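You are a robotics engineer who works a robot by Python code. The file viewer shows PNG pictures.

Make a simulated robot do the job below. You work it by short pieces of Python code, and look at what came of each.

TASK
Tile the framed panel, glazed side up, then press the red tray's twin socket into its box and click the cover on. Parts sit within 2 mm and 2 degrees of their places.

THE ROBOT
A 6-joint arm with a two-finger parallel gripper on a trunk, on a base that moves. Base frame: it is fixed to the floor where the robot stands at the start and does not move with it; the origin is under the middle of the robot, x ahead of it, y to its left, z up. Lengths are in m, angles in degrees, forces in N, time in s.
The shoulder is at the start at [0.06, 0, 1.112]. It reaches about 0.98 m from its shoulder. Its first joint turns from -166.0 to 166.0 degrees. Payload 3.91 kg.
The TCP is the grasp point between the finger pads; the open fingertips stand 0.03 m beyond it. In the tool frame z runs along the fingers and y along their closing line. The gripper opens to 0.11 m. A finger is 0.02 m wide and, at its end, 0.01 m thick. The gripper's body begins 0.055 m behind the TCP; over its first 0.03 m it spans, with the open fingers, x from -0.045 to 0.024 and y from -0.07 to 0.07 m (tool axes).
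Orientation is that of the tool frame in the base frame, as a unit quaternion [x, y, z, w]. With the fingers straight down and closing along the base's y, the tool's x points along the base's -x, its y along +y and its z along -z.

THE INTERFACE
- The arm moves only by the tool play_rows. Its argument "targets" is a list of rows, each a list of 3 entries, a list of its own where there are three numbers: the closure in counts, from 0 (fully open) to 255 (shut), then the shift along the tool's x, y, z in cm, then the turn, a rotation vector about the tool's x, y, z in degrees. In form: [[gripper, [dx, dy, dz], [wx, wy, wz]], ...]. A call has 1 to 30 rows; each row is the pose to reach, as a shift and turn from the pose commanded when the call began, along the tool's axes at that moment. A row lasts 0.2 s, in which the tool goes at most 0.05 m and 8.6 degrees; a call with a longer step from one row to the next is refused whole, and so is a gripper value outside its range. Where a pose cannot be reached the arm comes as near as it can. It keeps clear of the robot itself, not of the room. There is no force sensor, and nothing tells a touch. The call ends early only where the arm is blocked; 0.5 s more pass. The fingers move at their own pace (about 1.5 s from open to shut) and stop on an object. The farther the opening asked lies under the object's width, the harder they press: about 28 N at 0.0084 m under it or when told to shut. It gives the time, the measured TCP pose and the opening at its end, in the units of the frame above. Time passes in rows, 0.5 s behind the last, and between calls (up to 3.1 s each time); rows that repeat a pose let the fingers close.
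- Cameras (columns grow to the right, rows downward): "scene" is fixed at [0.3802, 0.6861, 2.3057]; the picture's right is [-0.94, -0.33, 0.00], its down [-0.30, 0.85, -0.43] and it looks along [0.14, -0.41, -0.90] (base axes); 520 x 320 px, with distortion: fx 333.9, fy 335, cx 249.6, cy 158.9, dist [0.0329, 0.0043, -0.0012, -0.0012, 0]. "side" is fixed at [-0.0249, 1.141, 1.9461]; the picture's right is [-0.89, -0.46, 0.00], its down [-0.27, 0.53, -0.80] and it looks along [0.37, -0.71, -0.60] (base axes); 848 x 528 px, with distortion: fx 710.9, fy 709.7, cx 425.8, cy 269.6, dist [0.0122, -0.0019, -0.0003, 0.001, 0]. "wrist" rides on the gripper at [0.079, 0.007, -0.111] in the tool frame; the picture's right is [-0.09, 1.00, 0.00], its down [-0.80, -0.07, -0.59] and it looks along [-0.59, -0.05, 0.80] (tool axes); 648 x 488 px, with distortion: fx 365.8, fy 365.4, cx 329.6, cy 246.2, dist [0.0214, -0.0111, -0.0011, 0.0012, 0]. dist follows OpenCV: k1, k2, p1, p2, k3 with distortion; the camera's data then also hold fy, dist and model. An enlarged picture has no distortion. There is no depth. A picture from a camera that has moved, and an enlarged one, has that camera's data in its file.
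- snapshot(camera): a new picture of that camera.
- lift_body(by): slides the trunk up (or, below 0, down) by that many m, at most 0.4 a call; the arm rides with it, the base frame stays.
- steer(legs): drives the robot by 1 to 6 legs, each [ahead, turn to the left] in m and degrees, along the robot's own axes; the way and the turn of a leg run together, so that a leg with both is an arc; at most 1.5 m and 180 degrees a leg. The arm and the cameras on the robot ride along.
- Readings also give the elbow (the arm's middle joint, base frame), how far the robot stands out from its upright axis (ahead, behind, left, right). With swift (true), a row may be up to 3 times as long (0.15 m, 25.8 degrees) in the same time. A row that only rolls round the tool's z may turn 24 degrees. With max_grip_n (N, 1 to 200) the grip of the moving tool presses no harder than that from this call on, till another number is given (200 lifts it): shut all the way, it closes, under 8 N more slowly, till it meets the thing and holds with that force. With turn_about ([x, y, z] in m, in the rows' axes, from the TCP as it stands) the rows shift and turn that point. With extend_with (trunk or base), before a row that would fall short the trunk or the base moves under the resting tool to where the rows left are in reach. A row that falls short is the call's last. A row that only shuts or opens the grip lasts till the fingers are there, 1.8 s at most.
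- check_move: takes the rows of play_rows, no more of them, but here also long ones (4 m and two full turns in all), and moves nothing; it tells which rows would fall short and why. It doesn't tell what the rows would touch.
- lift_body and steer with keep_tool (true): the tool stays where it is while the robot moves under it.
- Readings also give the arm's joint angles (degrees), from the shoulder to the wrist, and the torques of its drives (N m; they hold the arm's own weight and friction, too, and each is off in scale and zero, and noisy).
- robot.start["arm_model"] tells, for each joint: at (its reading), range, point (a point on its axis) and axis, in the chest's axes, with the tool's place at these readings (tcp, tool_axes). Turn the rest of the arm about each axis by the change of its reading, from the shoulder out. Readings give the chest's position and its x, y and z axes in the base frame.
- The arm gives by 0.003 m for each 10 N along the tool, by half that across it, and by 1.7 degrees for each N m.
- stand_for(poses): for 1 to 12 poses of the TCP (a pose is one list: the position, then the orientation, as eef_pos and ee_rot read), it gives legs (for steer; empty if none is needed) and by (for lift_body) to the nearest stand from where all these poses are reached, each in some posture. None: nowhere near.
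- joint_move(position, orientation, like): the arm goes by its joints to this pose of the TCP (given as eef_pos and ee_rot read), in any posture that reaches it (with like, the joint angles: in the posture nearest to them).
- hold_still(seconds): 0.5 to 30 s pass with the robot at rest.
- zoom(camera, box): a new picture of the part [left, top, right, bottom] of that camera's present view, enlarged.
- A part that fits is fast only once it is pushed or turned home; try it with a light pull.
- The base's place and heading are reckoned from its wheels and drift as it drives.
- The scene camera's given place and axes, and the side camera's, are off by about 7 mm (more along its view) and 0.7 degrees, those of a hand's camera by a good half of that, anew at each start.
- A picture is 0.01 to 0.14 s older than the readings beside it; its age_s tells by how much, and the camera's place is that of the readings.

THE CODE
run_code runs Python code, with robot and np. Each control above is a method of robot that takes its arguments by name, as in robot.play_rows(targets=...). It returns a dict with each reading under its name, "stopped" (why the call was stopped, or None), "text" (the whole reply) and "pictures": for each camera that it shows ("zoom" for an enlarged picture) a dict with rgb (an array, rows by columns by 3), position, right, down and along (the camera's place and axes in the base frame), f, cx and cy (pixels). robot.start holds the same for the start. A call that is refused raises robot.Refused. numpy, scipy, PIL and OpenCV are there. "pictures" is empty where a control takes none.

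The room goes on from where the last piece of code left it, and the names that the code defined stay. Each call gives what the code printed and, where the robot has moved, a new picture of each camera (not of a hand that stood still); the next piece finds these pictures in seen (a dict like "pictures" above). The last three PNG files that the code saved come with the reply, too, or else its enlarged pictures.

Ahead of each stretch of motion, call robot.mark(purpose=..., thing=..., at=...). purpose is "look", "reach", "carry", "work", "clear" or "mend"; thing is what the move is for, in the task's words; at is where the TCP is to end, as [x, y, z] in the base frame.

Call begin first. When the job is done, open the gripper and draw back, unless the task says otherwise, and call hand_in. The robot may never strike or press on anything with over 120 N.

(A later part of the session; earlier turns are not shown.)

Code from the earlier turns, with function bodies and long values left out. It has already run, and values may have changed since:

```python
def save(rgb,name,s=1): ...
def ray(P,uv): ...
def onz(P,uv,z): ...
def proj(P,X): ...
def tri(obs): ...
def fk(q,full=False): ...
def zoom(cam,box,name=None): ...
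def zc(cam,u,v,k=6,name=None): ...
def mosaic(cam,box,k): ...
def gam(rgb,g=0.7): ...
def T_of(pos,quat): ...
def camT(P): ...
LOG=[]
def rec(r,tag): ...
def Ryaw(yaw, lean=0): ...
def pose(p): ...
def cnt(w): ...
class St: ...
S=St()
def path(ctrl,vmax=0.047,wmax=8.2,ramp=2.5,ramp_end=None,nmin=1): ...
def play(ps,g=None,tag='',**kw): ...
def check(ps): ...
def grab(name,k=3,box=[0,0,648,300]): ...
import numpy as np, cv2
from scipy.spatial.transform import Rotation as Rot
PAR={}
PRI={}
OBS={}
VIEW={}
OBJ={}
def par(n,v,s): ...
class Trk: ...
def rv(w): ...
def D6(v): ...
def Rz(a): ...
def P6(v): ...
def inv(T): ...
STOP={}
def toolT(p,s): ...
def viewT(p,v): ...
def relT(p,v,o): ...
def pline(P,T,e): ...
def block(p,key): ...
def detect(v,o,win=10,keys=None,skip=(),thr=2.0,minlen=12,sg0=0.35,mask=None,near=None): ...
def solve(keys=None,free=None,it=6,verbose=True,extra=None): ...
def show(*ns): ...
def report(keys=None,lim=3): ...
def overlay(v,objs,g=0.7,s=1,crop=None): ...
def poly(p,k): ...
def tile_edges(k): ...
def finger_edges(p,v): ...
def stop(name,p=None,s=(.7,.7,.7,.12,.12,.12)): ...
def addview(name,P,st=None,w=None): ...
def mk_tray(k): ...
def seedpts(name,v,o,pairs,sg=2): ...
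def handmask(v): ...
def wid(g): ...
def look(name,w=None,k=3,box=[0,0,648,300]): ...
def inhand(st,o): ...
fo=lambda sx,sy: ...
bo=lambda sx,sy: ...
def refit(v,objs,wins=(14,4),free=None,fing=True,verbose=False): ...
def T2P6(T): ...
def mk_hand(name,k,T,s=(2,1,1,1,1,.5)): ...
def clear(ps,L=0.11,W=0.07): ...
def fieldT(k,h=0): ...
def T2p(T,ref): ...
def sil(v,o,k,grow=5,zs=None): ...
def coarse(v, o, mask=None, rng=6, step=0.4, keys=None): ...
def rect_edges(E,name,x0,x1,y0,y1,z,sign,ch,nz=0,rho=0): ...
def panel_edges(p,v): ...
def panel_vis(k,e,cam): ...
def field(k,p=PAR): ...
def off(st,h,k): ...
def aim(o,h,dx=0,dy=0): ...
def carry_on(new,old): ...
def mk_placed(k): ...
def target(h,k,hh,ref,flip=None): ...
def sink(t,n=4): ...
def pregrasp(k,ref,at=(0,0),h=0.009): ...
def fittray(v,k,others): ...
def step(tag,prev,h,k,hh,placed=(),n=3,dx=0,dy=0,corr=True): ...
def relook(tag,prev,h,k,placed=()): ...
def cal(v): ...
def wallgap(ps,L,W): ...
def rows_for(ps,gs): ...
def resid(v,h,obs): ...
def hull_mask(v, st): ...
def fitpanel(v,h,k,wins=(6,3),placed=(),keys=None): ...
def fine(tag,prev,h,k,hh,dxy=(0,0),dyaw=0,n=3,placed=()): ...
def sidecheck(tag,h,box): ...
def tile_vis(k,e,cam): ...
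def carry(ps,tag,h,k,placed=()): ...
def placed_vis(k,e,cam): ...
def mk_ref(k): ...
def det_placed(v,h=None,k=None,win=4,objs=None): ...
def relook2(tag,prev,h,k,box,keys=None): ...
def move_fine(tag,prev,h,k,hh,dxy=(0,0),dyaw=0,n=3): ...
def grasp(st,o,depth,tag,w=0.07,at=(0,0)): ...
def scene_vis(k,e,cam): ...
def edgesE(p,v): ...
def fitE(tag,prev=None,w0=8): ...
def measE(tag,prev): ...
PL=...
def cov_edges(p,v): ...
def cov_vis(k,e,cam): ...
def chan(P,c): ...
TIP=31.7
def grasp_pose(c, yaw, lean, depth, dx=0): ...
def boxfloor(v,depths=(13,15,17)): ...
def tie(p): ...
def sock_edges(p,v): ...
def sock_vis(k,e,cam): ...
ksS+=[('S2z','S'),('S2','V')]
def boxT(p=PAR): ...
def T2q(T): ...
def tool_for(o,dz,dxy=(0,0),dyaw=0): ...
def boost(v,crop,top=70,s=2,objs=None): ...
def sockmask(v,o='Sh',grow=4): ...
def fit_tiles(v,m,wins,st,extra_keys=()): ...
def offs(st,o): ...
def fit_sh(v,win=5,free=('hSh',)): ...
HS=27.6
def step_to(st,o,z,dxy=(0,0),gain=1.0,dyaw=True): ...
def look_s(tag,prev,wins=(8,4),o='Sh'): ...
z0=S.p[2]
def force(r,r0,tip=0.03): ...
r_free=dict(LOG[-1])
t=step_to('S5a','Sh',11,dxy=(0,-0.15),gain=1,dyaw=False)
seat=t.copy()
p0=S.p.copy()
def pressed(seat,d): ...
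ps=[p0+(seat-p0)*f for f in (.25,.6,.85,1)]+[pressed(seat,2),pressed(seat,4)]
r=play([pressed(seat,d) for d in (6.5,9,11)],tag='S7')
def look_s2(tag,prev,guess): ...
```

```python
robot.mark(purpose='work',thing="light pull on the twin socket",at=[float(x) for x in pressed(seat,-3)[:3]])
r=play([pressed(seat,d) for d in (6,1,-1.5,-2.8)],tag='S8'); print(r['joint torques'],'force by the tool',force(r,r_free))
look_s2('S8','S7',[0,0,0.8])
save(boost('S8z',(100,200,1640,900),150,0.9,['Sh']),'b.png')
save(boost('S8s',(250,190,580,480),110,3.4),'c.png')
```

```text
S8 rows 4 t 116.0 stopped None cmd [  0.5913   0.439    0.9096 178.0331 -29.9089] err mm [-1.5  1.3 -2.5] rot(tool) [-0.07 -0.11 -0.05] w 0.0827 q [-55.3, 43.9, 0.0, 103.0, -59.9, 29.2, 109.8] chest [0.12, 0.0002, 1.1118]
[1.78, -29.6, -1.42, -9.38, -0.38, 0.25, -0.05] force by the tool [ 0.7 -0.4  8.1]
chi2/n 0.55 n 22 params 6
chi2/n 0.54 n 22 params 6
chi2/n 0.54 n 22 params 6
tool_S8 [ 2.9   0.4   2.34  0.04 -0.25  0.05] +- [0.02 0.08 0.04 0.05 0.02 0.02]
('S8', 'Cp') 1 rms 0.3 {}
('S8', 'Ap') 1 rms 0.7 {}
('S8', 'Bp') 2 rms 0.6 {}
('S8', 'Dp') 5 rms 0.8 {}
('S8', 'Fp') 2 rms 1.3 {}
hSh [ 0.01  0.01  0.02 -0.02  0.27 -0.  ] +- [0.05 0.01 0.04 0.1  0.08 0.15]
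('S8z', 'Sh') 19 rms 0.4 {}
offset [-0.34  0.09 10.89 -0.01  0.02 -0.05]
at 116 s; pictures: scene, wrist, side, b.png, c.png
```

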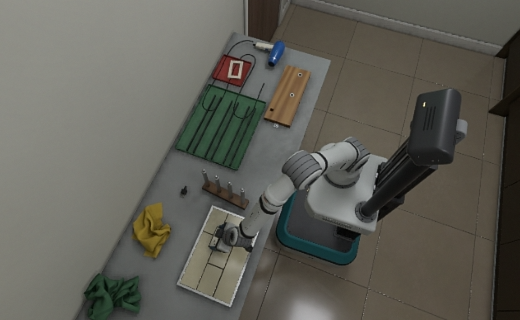

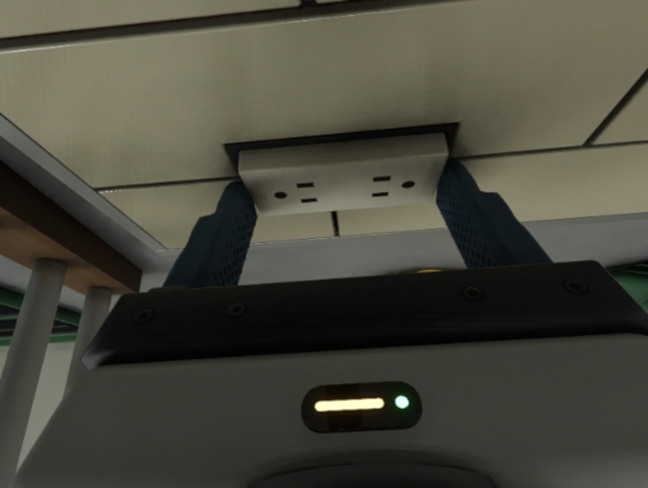

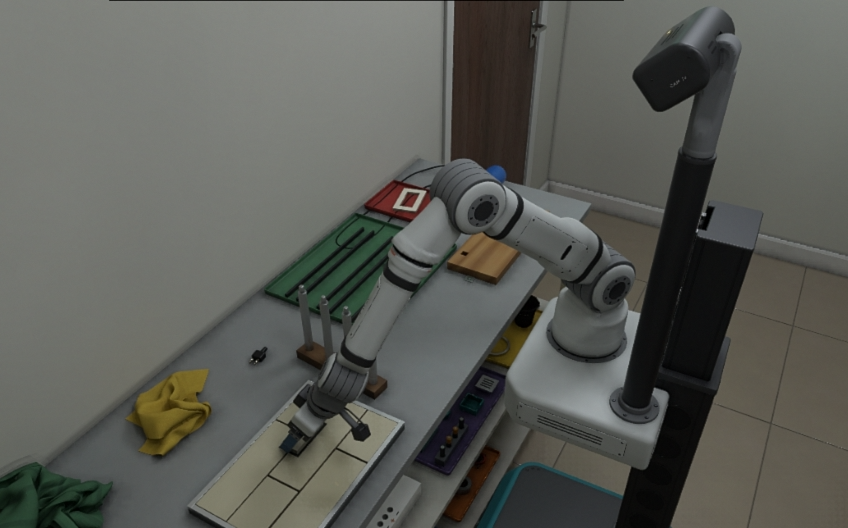

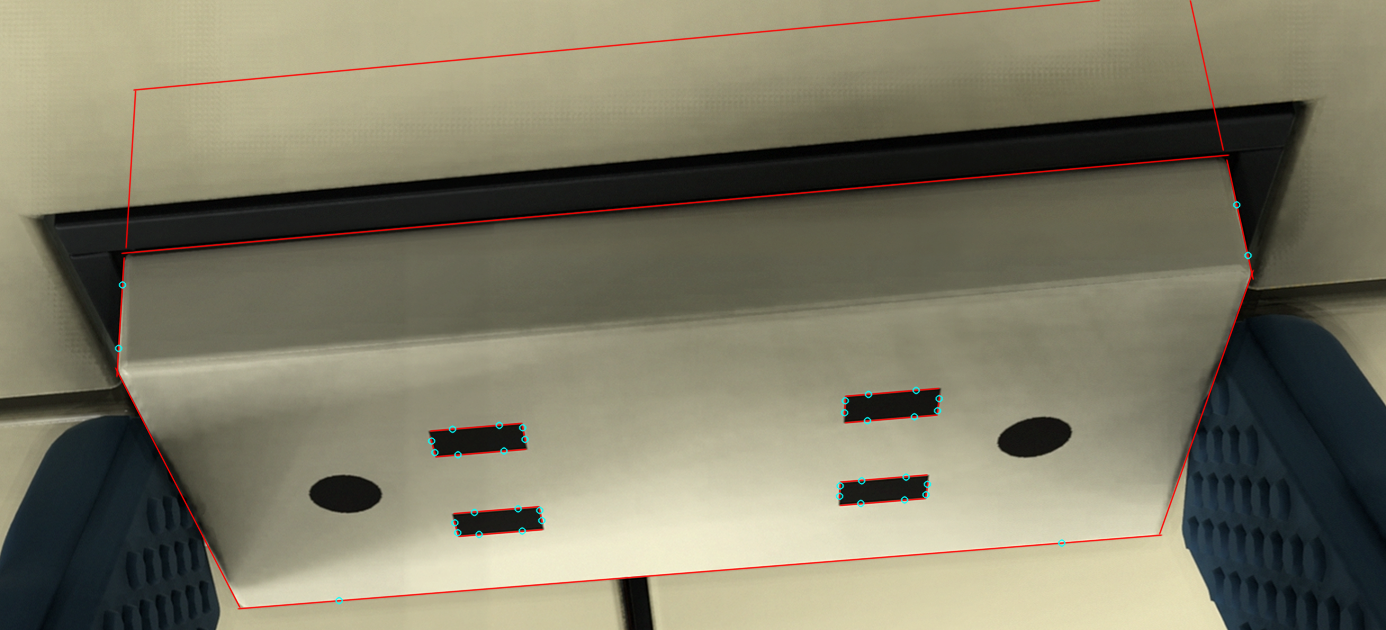

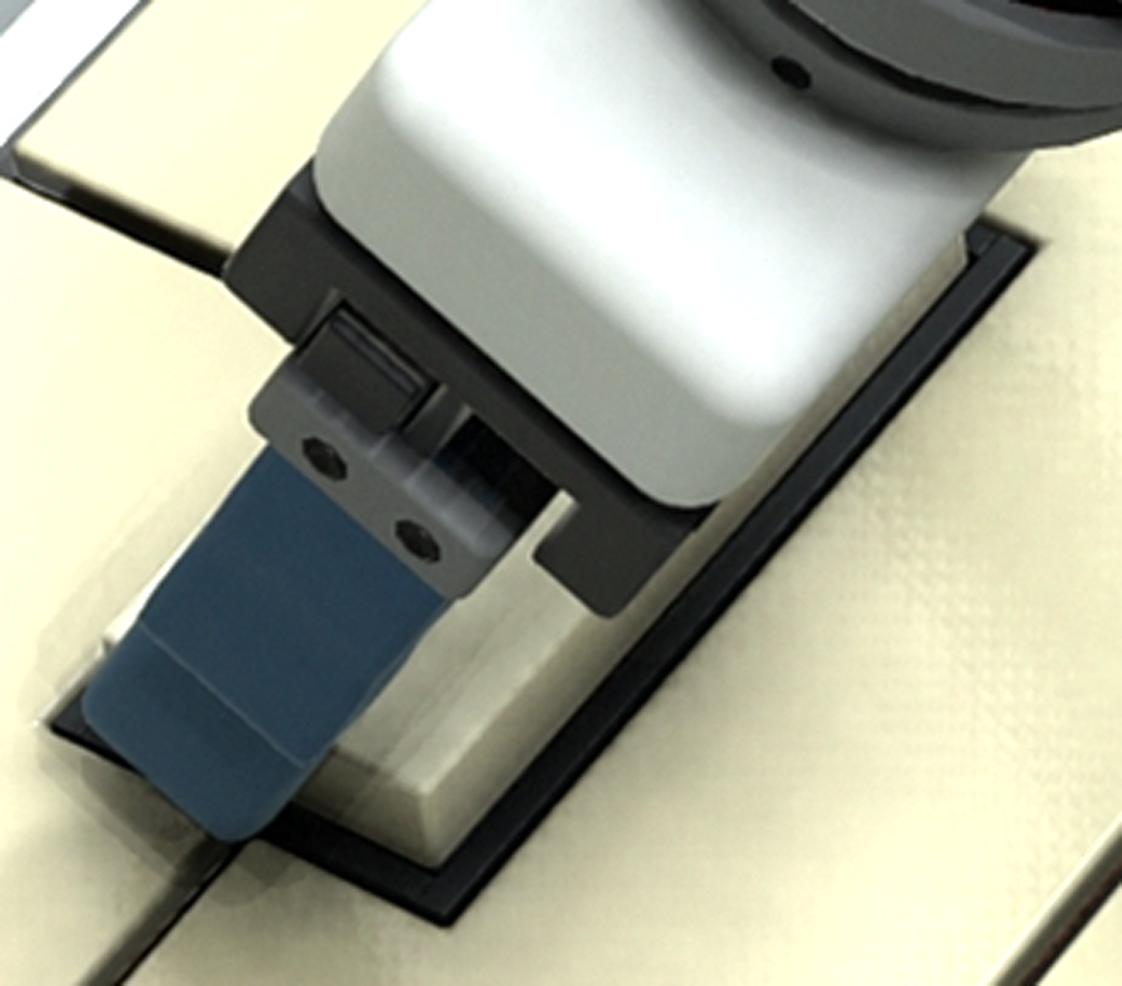

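```python
par('qS',np.r_[offs('S8','Sh')[:3],offs('S8','Sh')[5],0,0],[0.3,0.3,0.3,0.2,0.1,0.1])
OBJ['Sp']=dict(pose=lambda p:boxT(p)@P6(p['qS']),edges=sock_edges,vis=lambda k,e,cam:k[:2] not in('sb','sw') and sock_vis(k,e,cam))
robot.mark(purpose='clear',thing="the twin socket",at=[float(x) for x in S.p[:3]])
r=play([S.p.copy()],g=cnt(0.094),tag='S9'); print(r['joint torques'])
gV=grasp_pose(PAR['pV'][:3],270+PAR['pV'][3],19,6.2); preV=gV.copy(); preV[:3]+=[-0.002,0.008,0.030]; print(gV.round(4))
p0=S.p.copy()
ctrl=[p0+[-0.003,0,0.05,0,0],[0.585,0.435,1.13,184,-26],[0.60,0.29,1.21,205,-15],[0.70,-0.06,1.13,250,5],[0.81,-0.39,1.02,gV[3],19],preV]
ps=path(ctrl,vmax=0.049); print(len(ps),clear(ps,0.02,0.1),wallgap(ps,0.02,0.1)); print(ps.round(3))
save(zc('side',303,430,6)['rgb'],'a.png',1.5)
```

```text
S9 rows 1 t 116.6 stopped None cmd [  0.5913   0.439    0.9096 178.0331 -29.9089] err mm [-1.3  0.7  0. ] rot(tool) [-0.07 -0.11 -0.05] w 0.094 q [-55.3, 43.7, 0.0, 102.9, -59.3, 29.4, 109.2] chest [0.1198, -0.0001, 1.1122]
[0.28, -24.18, -1.26, -5.7, 0.12, -0.11, 0.06]
[  0.8409  -0.4438   0.8887 282.0673  19.    ]
27 (0.088, array([  0.597,   0.343,   1.167, 197.02 , -19.325])) 0.051
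[[  0.591   0.439   0.919 178.066 -29.887]
 [  0.59    0.438   0.948 178.474 -29.625]
 [  0.588   0.436   0.996 179.871 -28.751]
 [  0.588   0.429   1.043 182.026 -27.447]
 [  0.588   0.416   1.089 185.052 -25.686]
 [  0.59    0.394   1.131 189.31  -23.323]
 [  0.594   0.357   1.162 194.941 -20.364]
 [  0.602   0.313   1.178 201.24  -17.216]
 [  0.612   0.267   1.183 207.566 -14.176]
 [  0.623   0.22    1.182 213.742 -11.293]
 [  0.635   0.174   1.177 219.725  -8.554]
 [  0.647   0.128   1.169 225.507  -5.94 ]
 [  0.66    0.083   1.16  231.094  -3.436]
 [  0.673   0.038   1.149 236.498  -1.03 ]
 [  0.687  -0.006   1.138 241.726   1.287]
 [  0.7    -0.051   1.125 246.786   3.522]
 [  0.714  -0.095   1.113 251.684   5.681]
 [  0.728  -0.139   1.1   256.421   7.764]
 [  0.742  -0.182   1.085 260.986   9.769]
 [  0.756  -0.225   1.07  265.357  11.686]
 [  0.771  -0.268   1.053 269.492  13.499]
 [  0.785  -0.309   1.033 273.329  15.179]
 [  0.8    -0.349   1.01  276.757  16.679]
 [  0.814  -0.385   0.983 279.593  17.919]
 [  0.829  -0.417   0.95  281.517  18.76 ]
 [  0.836  -0.432   0.927 282.031  18.984]
 [  0.839  -0.436   0.919 282.067  19.   ]]
at 117 s; pictures: scene, wrist, side, a.png
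```

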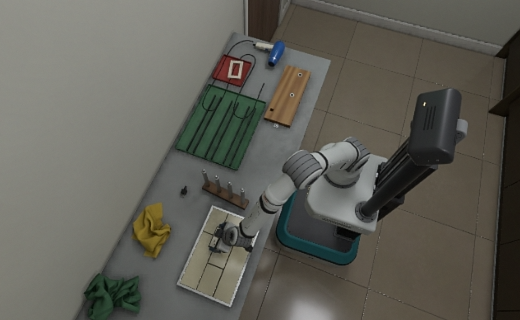

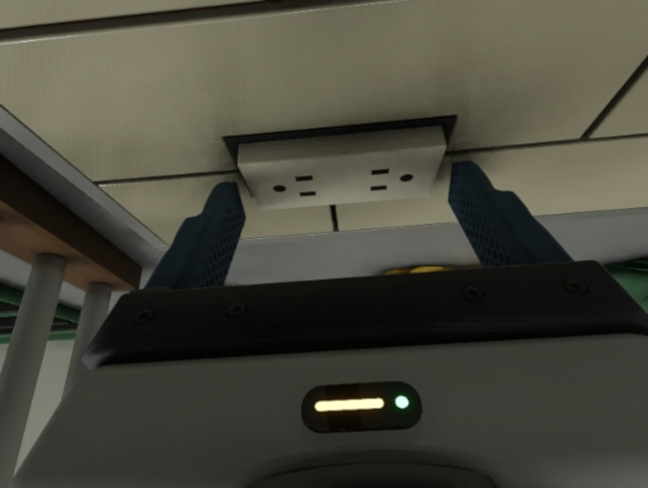

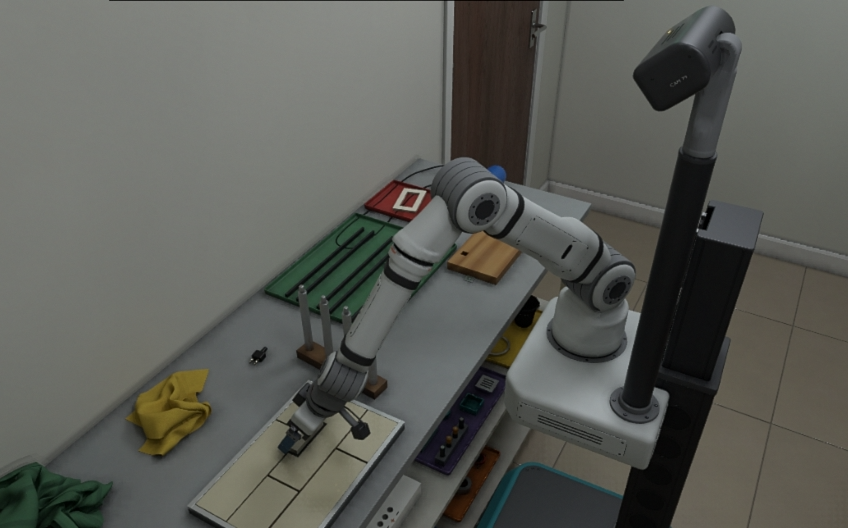

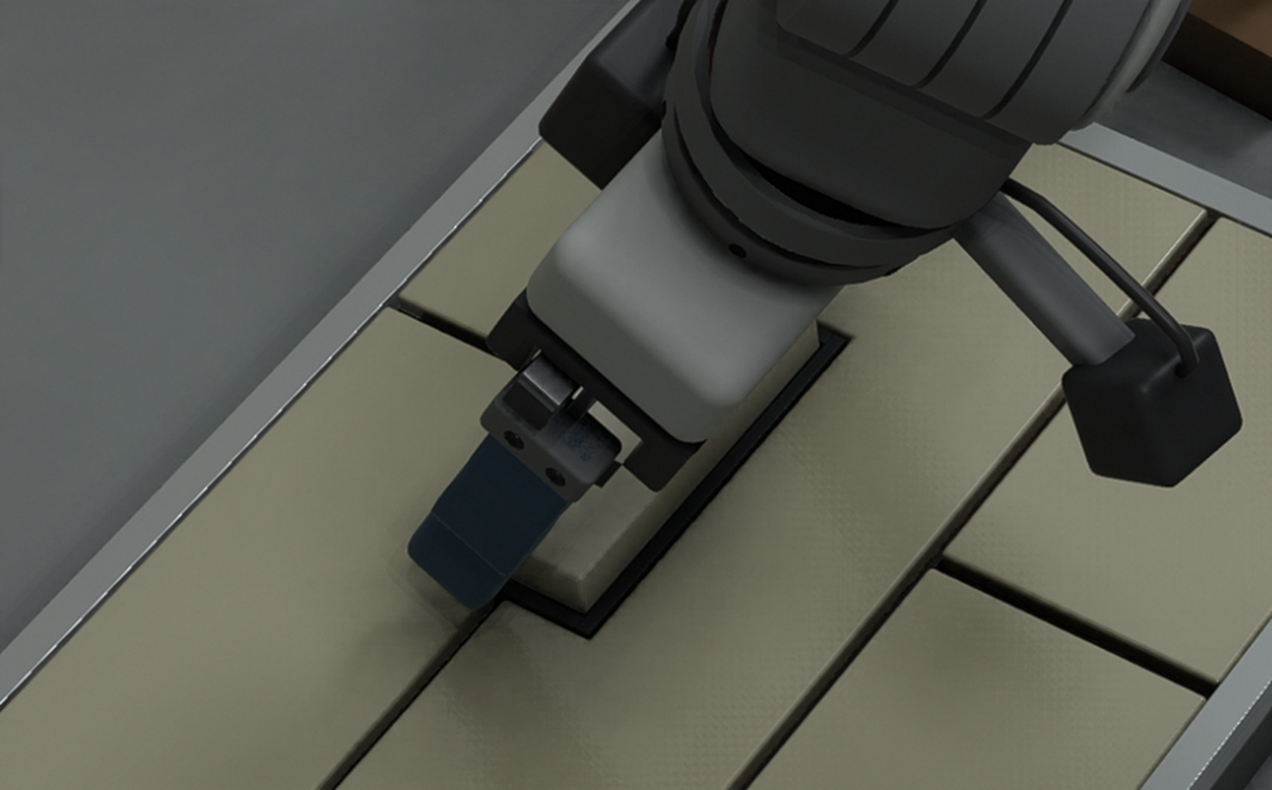

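```python
robot.mark(purpose='reach',thing="the cover",at=[float(x) for x in gV[:3]])
g=[S.g]*3+[cnt(0.083)]*(len(ps)-3)
c=check(ps); print(c)
if 'every row' in c: r=play(ps,g=g,tag='V1'); print(r['joint torques'])
look('V1'); OBS[('V1','fing')]=detect('V1','fing',win=6,minlen=8)
save(overlay('V1',['V','fing'],s=0.75),'a.png')
addview('S_sock',mosaic('side',[240,380,370,470],6)); addview('C_sock',mosaic('scene',[180,212,260,262],6))
save(overlay('S_sock',['Sp'],s=3,crop=(230,150,620,480)),'b.png'); save(overlay('C_sock',['Sp'],s=2.5),'c.png')
```

```text
every row is in reach
V1 rows 27 t 122.6 stopped None cmd [  0.8389  -0.4358   0.9187 282.0673  19.    ] err mm [-1.8 -0.5  1.2] rot(tool) [-0.26 -0.29  0.01] w 0.0827 q [30.0, 69.2, 0.0, 43.0, -16.9, 56.3, -123.9] chest [0.1195, 0.0005, 1.113]
[0.29, -32.6, -1.04, -7.98, -0.1, -0.62, 0.05]
at 123 s; pictures: scene, wrist, side, a.png, b.png, c.png
```

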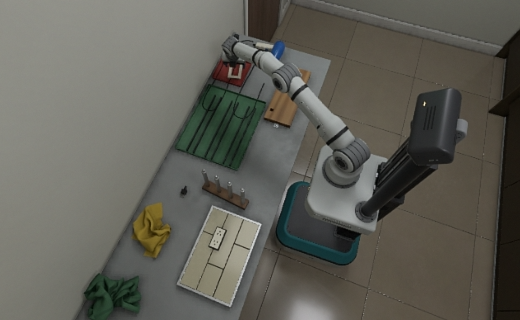

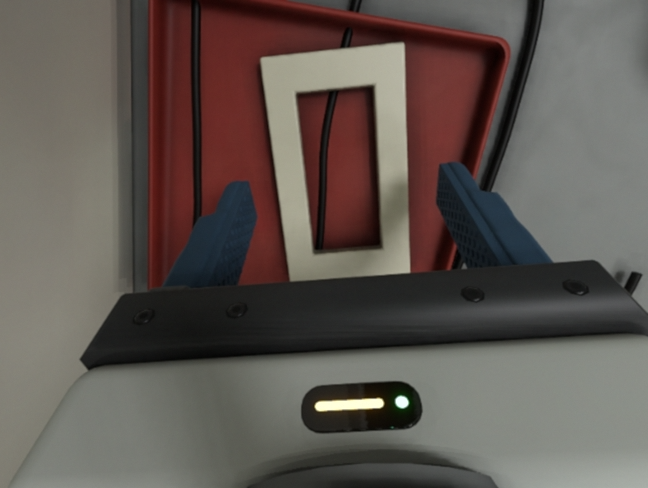

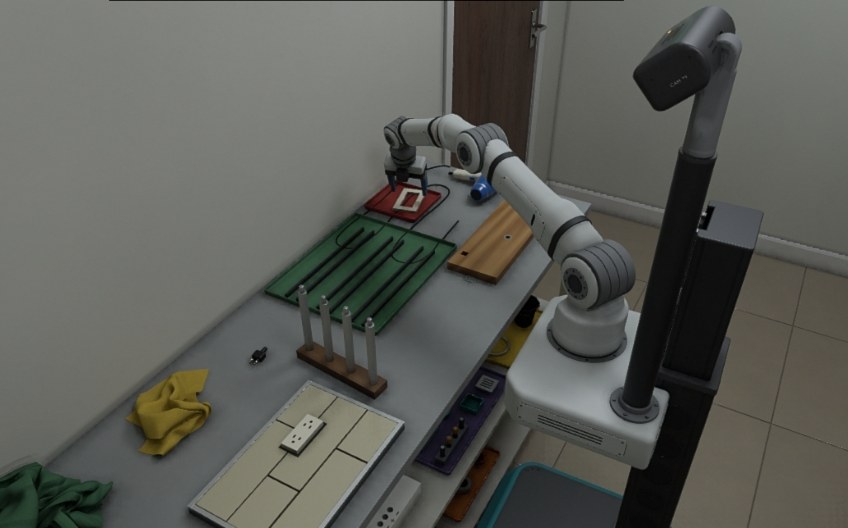

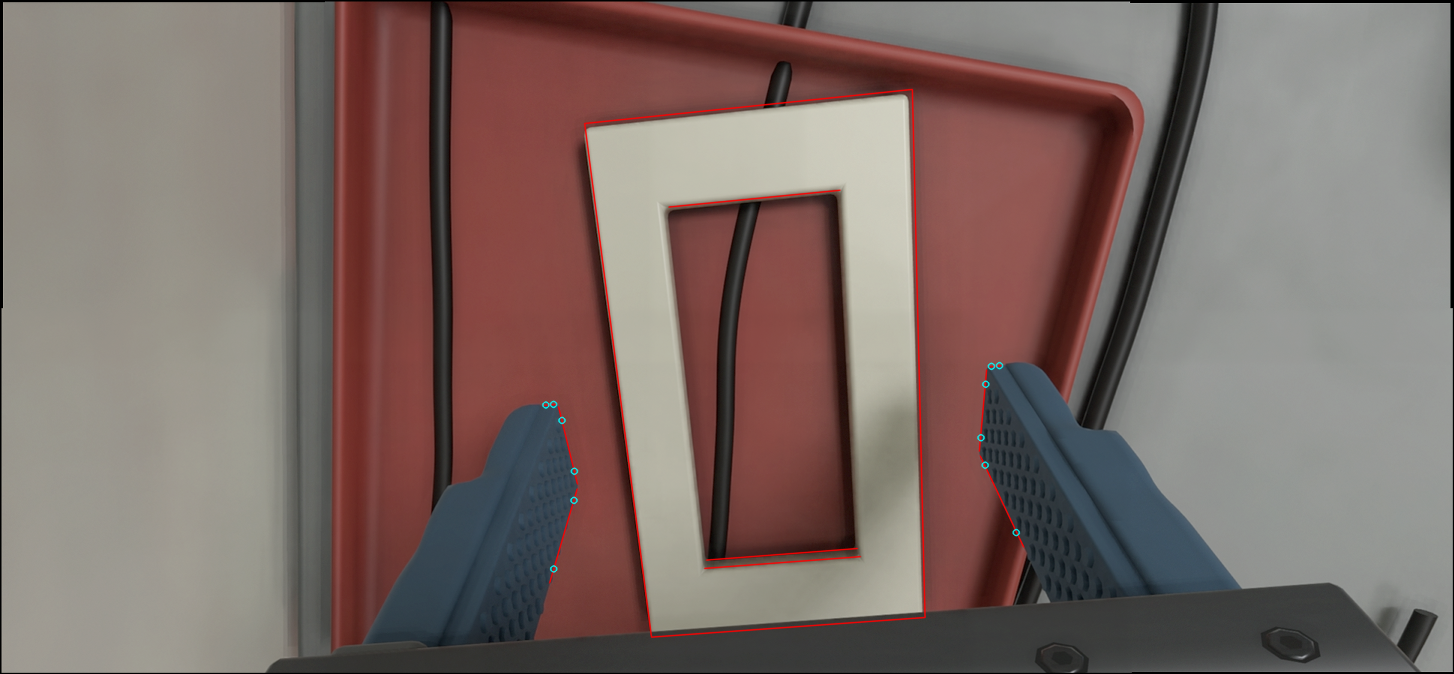

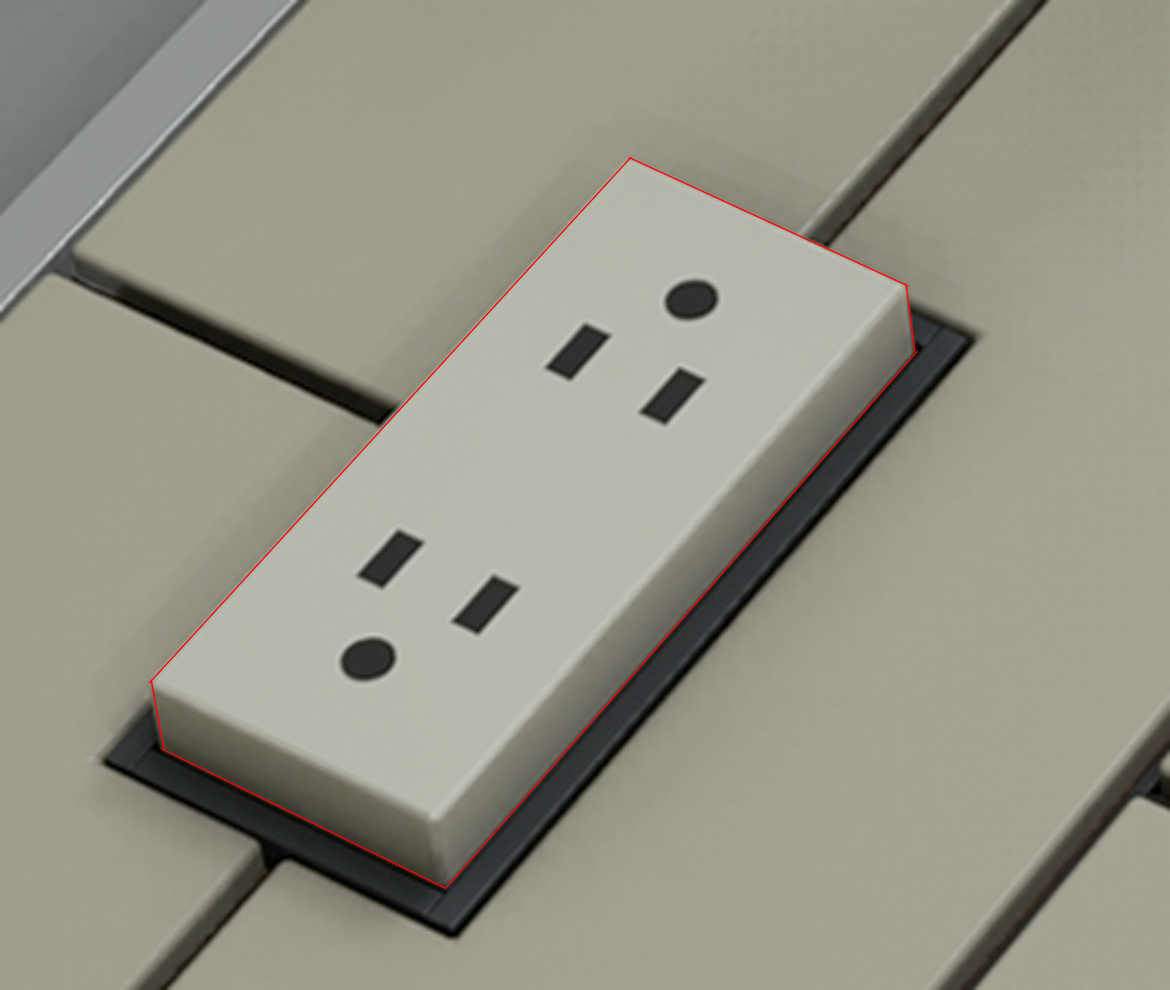

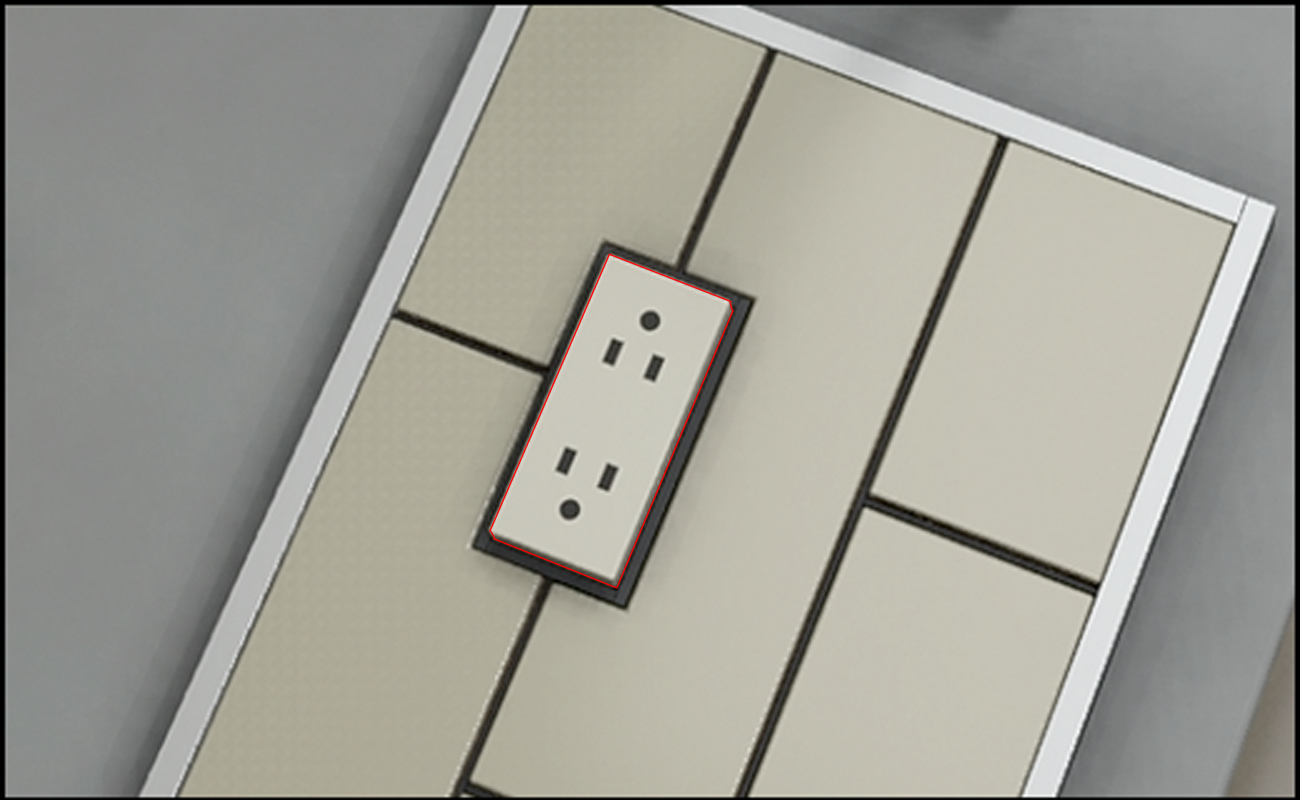

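```python
par('cbev',[1.0],[0.3]); par('cdim',[70,120,8,39.3,85.3],[1,1,1,1,1])
def cov_edges(p,v):
    W,L,t,Wo,Lo=p['cdim']; r=p['cbev'][0]; E={}
    rect_edges(E,'ct',-W/2,W/2,-L/2,L/2,0,1,('G',-1),1,r)
    rect_edges(E,'cb',-W/2,W/2,-L/2,L/2,-t+2*r,1,('G',-1),-1,r)
    rect_edges(E,'ot',-Wo/2,Wo/2,-Lo/2,Lo/2,0,-1,('G',-1),1,r)
    rect_edges(E,'ob',-Wo/2,Wo/2,-Lo/2,Lo/2,-t+2*r,-1,('G',-1),-1,r)
    return E
def cov_vis(k,e,cam):
    r=cam-e[0]; s=r[:2]@e[5]/abs(r[2])
    return s<-0.005 if k[1]=='t' else s>0.005
OBJ['V'].update(edges=cov_edges,vis=cov_vis)
for k in list(OBS):
    if k[1]=='V': OBS[k]={a:b for a,b in OBS[k].items() if a[1]!='u'}
OBS[('C_red','V')].pop('ob1',None)
addview('V1z',mosaic('wrist',[240,30,430,290],6),'V1',0.0827); handmask('V1z')
PRI['tool_V1'][1][:]=[1.5,1.5,1.5,.2,.2,.2]
for w in (18,6):
    OBS[('V1z','V')]=detect('V1z','V',win=w,thr=0.8,sg0=0.6,skip=('ct2',)); solve([('V1z','V')],free=['tool_V1'],extra=[])
kv=ksS+[('V1z','V')]
solve(kv,free=['cdim','cbev','pV','tool_V1','tool_S1','tool_S2','pS'],extra=[]); show('cdim','cbev','pV','tool_V1'); report([k for k in kv if k[1]=='V'],2)
im=overlay('V1z',['V'],s=0.9); save(im,'a.png')
save(np.hstack([boost('V1z',(290,330,490,530),150,3.5,['V']),boost('V1z',(720,1210,920,1410),150,3.5,['V'])]),'b.png')
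```

```text
chi2/n 1.71 n 14 params 6
chi2/n 1.70 n 14 params 6
chi2/n 0.32 n 188 params 36
cdim [ 69.92 119.86   8.23  39.01  84.95] +- [0.1  0.14 0.28 0.07 0.11]
cbev [1.03] +- [0.23]
pV [ 842.16 -449.76  862.36   12.08    0.      0.  ] +- [0.14 0.22 0.23 0.05 0.   0.  ]
tool_V1 [ 0.97  0.34 -0.81 -0.13 -0.17  0.12] +- [0.27 0.21 0.27 0.16 0.13 0.07]
('S_red', 'V') 8 rms 0.5 {}
('C_red', 'V') 7 rms 0.7 {}
('S1', 'V') 4 rms 0.7 {}
('S2', 'V') 5 rms 0.5 {}
('V1z', 'V') 7 rms 0.3 {}
at 123 s; pictures: a.png, b.png
```

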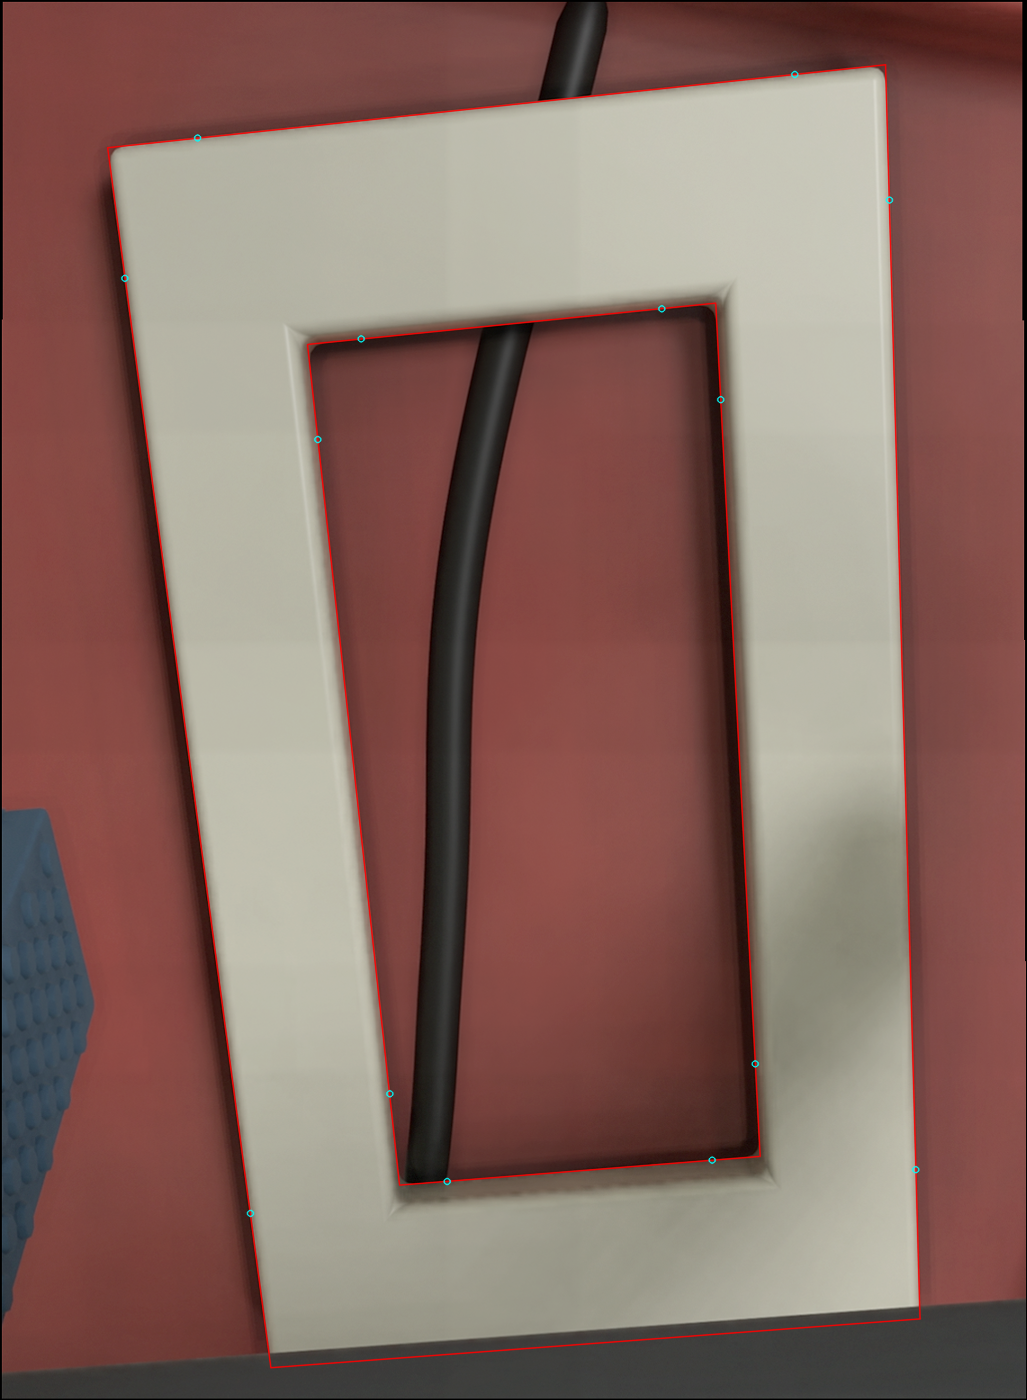

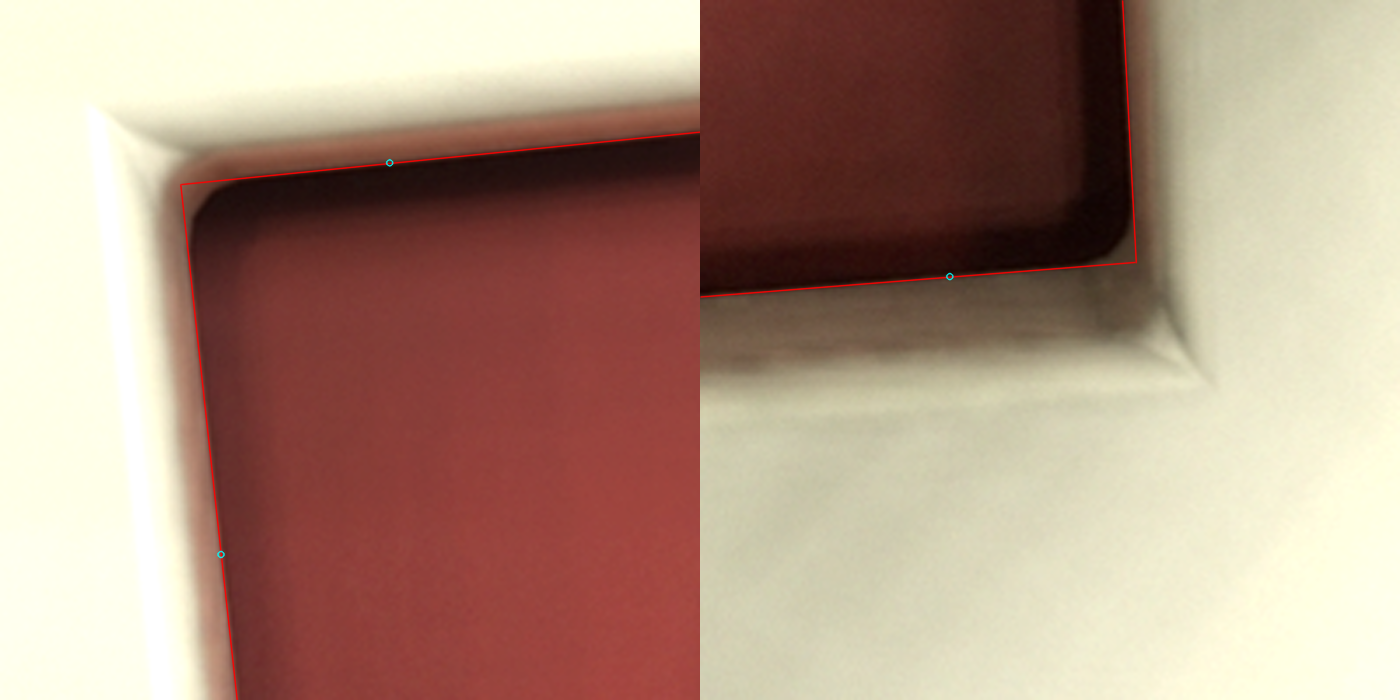

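```python
gV=grasp_pose(PAR['pV'][:3],270+PAR['pV'][3],19,6.5); Tt=toolT(PAR,'V1'); e=Tt[:3,3]-STOP['V1'][:3,3]; print((e*1e3).round(2),T2q(Tt).round(3))
t=gV.copy(); t[:3]-=e*[0.8,0.8,0.6]; t[3]-=0.6*(T2q(Tt)[3]-S.p[3])
robot.mark(purpose='reach',thing="the cover",at=[float(x) for x in t[:3]])
ps=[S.p+(t-S.p)*f for f in (0.22,0.6,0.88,1,1)]
g=[S.g]*4+[cnt(0.058)]
if 'every row' in check(ps): r=play(ps,g=g,tag='V2'); print(r['joint torques'])
VB=[225,25,450,290]
look('V2',w=0.0688); carry_on('V2','V1'); addview('V2z',mosaic('wrist',VB,6),'V2',0.0688); handmask('V2z')
PRI['tool_V2'][1][:]=[1.5,1.5,1.5,.2,.2,.2]
for w in (18,6):
    OBS[('V2z','V')]=detect('V2z','V',win=w,thr=0.8,sg0=0.6,skip=('ct2',)); solve([('V2z','V')],free=['tool_V2'],extra=[])
show('tool_V2'); report([('V2z','V')],1.5)
Tv=inhand('V2','V'); print('lowest corner in cover frame',(inv(Tv)@np.array([-0.01,0,TIP*1e-3,1]))[:3]*1e3)
save(overlay('V2z',['V'],s=0.8),'a.png'); save(zc('side',405,195,6)['rgb'],'b.png',1.5)
```

```text
[-0.19 -0.71  1.09] [  0.839  -0.437   0.92  281.911  18.827]
V2 rows 5 t 124.5 stopped None cmd [  0.841   -0.4429   0.8884 282.171   19.    ] err mm [-1.6  0.3  0.1] rot(tool) [-0.2  -0.03 -0.13] w 0.0686 q [30.3, 72.9, 0.0, 40.3, -17.1, 55.1, -124.1] chest [0.1194, 0.0005, 1.113]
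[0.62, -33.02, -1.28, -8.67, -0.05, -0.54, -0.04]
chi2/n 0.07 n 12 params 6
chi2/n 0.08 n 12 params 6
tool_V2 [ 0.51  0.24 -0.24 -0.02  0.15 -0.14] +- [0.09 0.11 0.09 0.16 0.12 0.05]
('V2z', 'V') 6 rms 0.3 {}
lowest corner in cover frame [ 0.0008  5.5727 -6.7508]
at 125 s; pictures: scene, wrist, side, a.png, b.png
```

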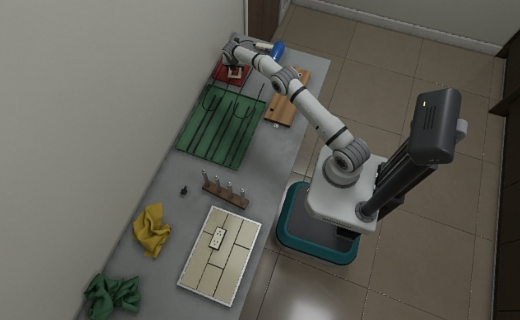

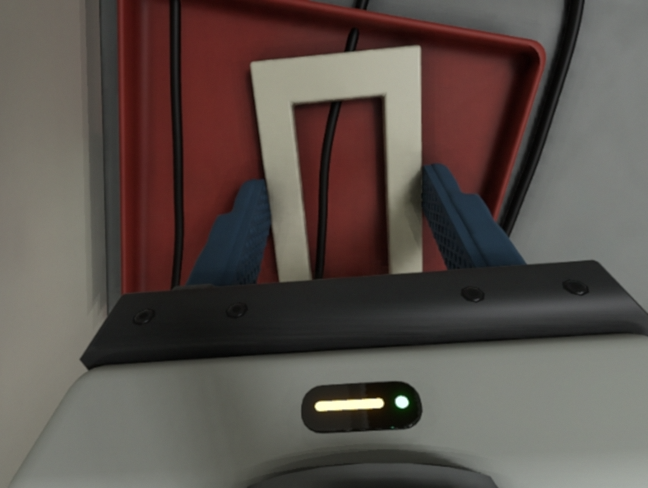

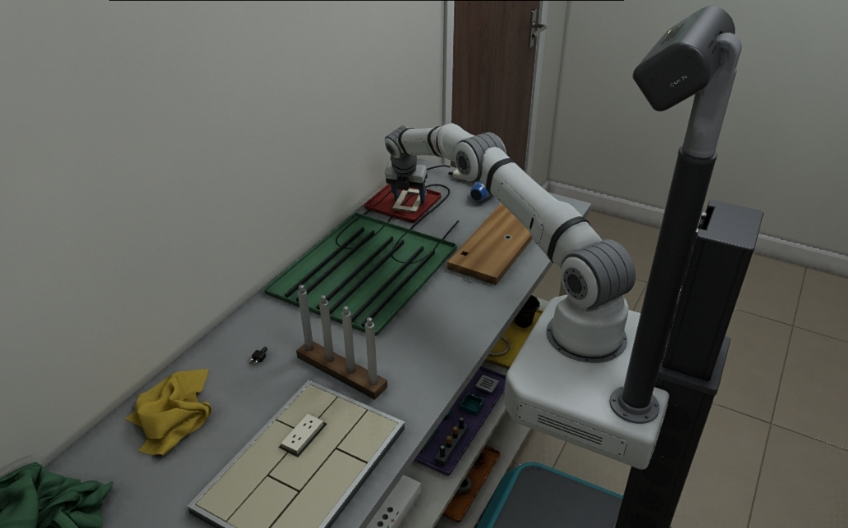

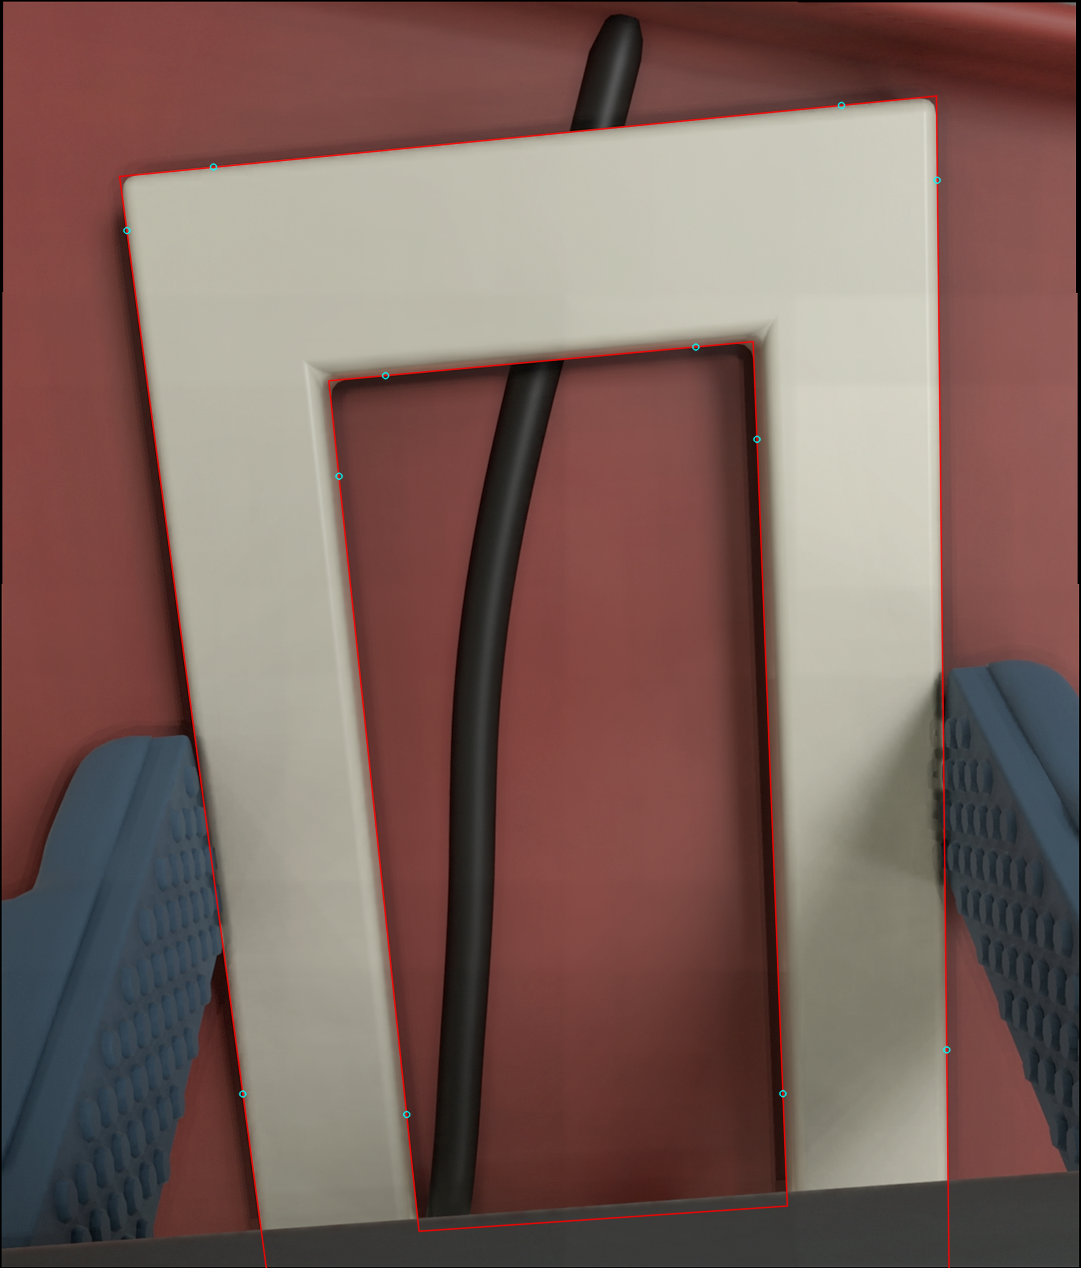

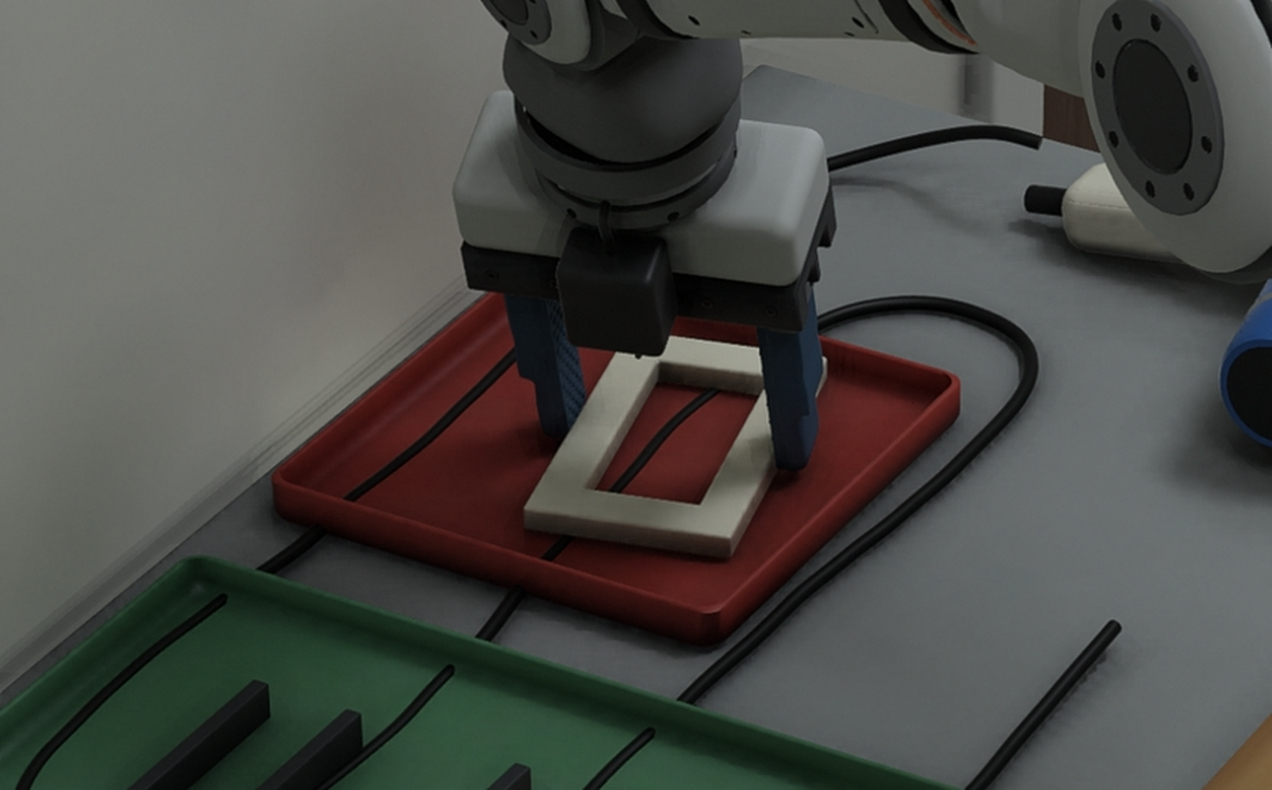

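```python
par('hVh',np.zeros(6),[1,1,1,2,1,1]); OBJ['Vh']=dict(hand=True,pose=lambda p,T=Tv.copy():T@D6(p['hVh']),edges=cov_edges,vis=cov_vis,T0=Tv.copy())
TV=PAR['cdim'][2]; sxy=PAR['qS'][:2].copy(); ZS=PAR['qS'][2]
hov=tool_for('Vh',ZS+TV+7.5,sxy); print(hov.round(4))
p0=S.p.copy()
ctrl=[p0+[-0.001,0.001,0.04,0,0],p0+[-0.02,0.03,0.12,-1,0],[0.72,-0.09,1.13,276,19],[0.62,0.27,1.21,270,19],[hov[0],hov[1]+0.005,1.15,hov[3],hov[4]],hov+[0,0,0.05,0,0],hov]
ps=path(ctrl,vmax=0.049,ramp=3); cl=clear(ps-[0,0,0.02,0,0],0.13,0.09); print(len(ps),cl,wallgap(ps,0.12,0.09))
robot.mark(purpose='carry',thing="the cover onto the socket",at=[float(x) for x in tool_for('Vh',TV+0.2,sxy)[:3]])
c=check(ps); print(c)
if 'every row' in c and cl[0]>0.035 and len(ps)<=30:
    r=play(ps,tag='V3'); print(r['joint torques'])
    look('V3',w=0.0688); addview('V3z',mosaic('wrist',VB,6),'V3',0.0688); handmask('V3z'); addview('V3s',mosaic('side',[240,380,370,470],6),'V3')
    save(overlay('V3',PL+['Sp','Vh'],s=0.75),'a.png'); save(gam(VIEW['V3z']['rgb'],0.8),'b.png',0.8); save(overlay('V3s',['Sp','Vh'],s=1.6),'c.png')
```

```text
[  0.6006   0.4456   0.9241 268.0678  19.1331]
28 (0.058, array([  0.647,   0.182,   1.162, 271.56 ,  19.011])) 0.049
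every row is in reach
V3 rows 28 t 130.5 stopped None cmd [  0.6006   0.4456   0.9241 268.0678  19.1331] err mm [-2.1  1.7 -0. ] rot(tool) [0.23 0.   0.08] w 0.0686 q [-50.7, 54.5, 0.0, 73.1, -12.5, 68.1, -30.9] chest [0.1193, 0.0006, 1.113]
[0.61, -29.2, -1.16, -7.35, 0.0, -0.08, 0.05]
at 131 s; pictures: scene, wrist, side, a.png, b.png, c.png
```

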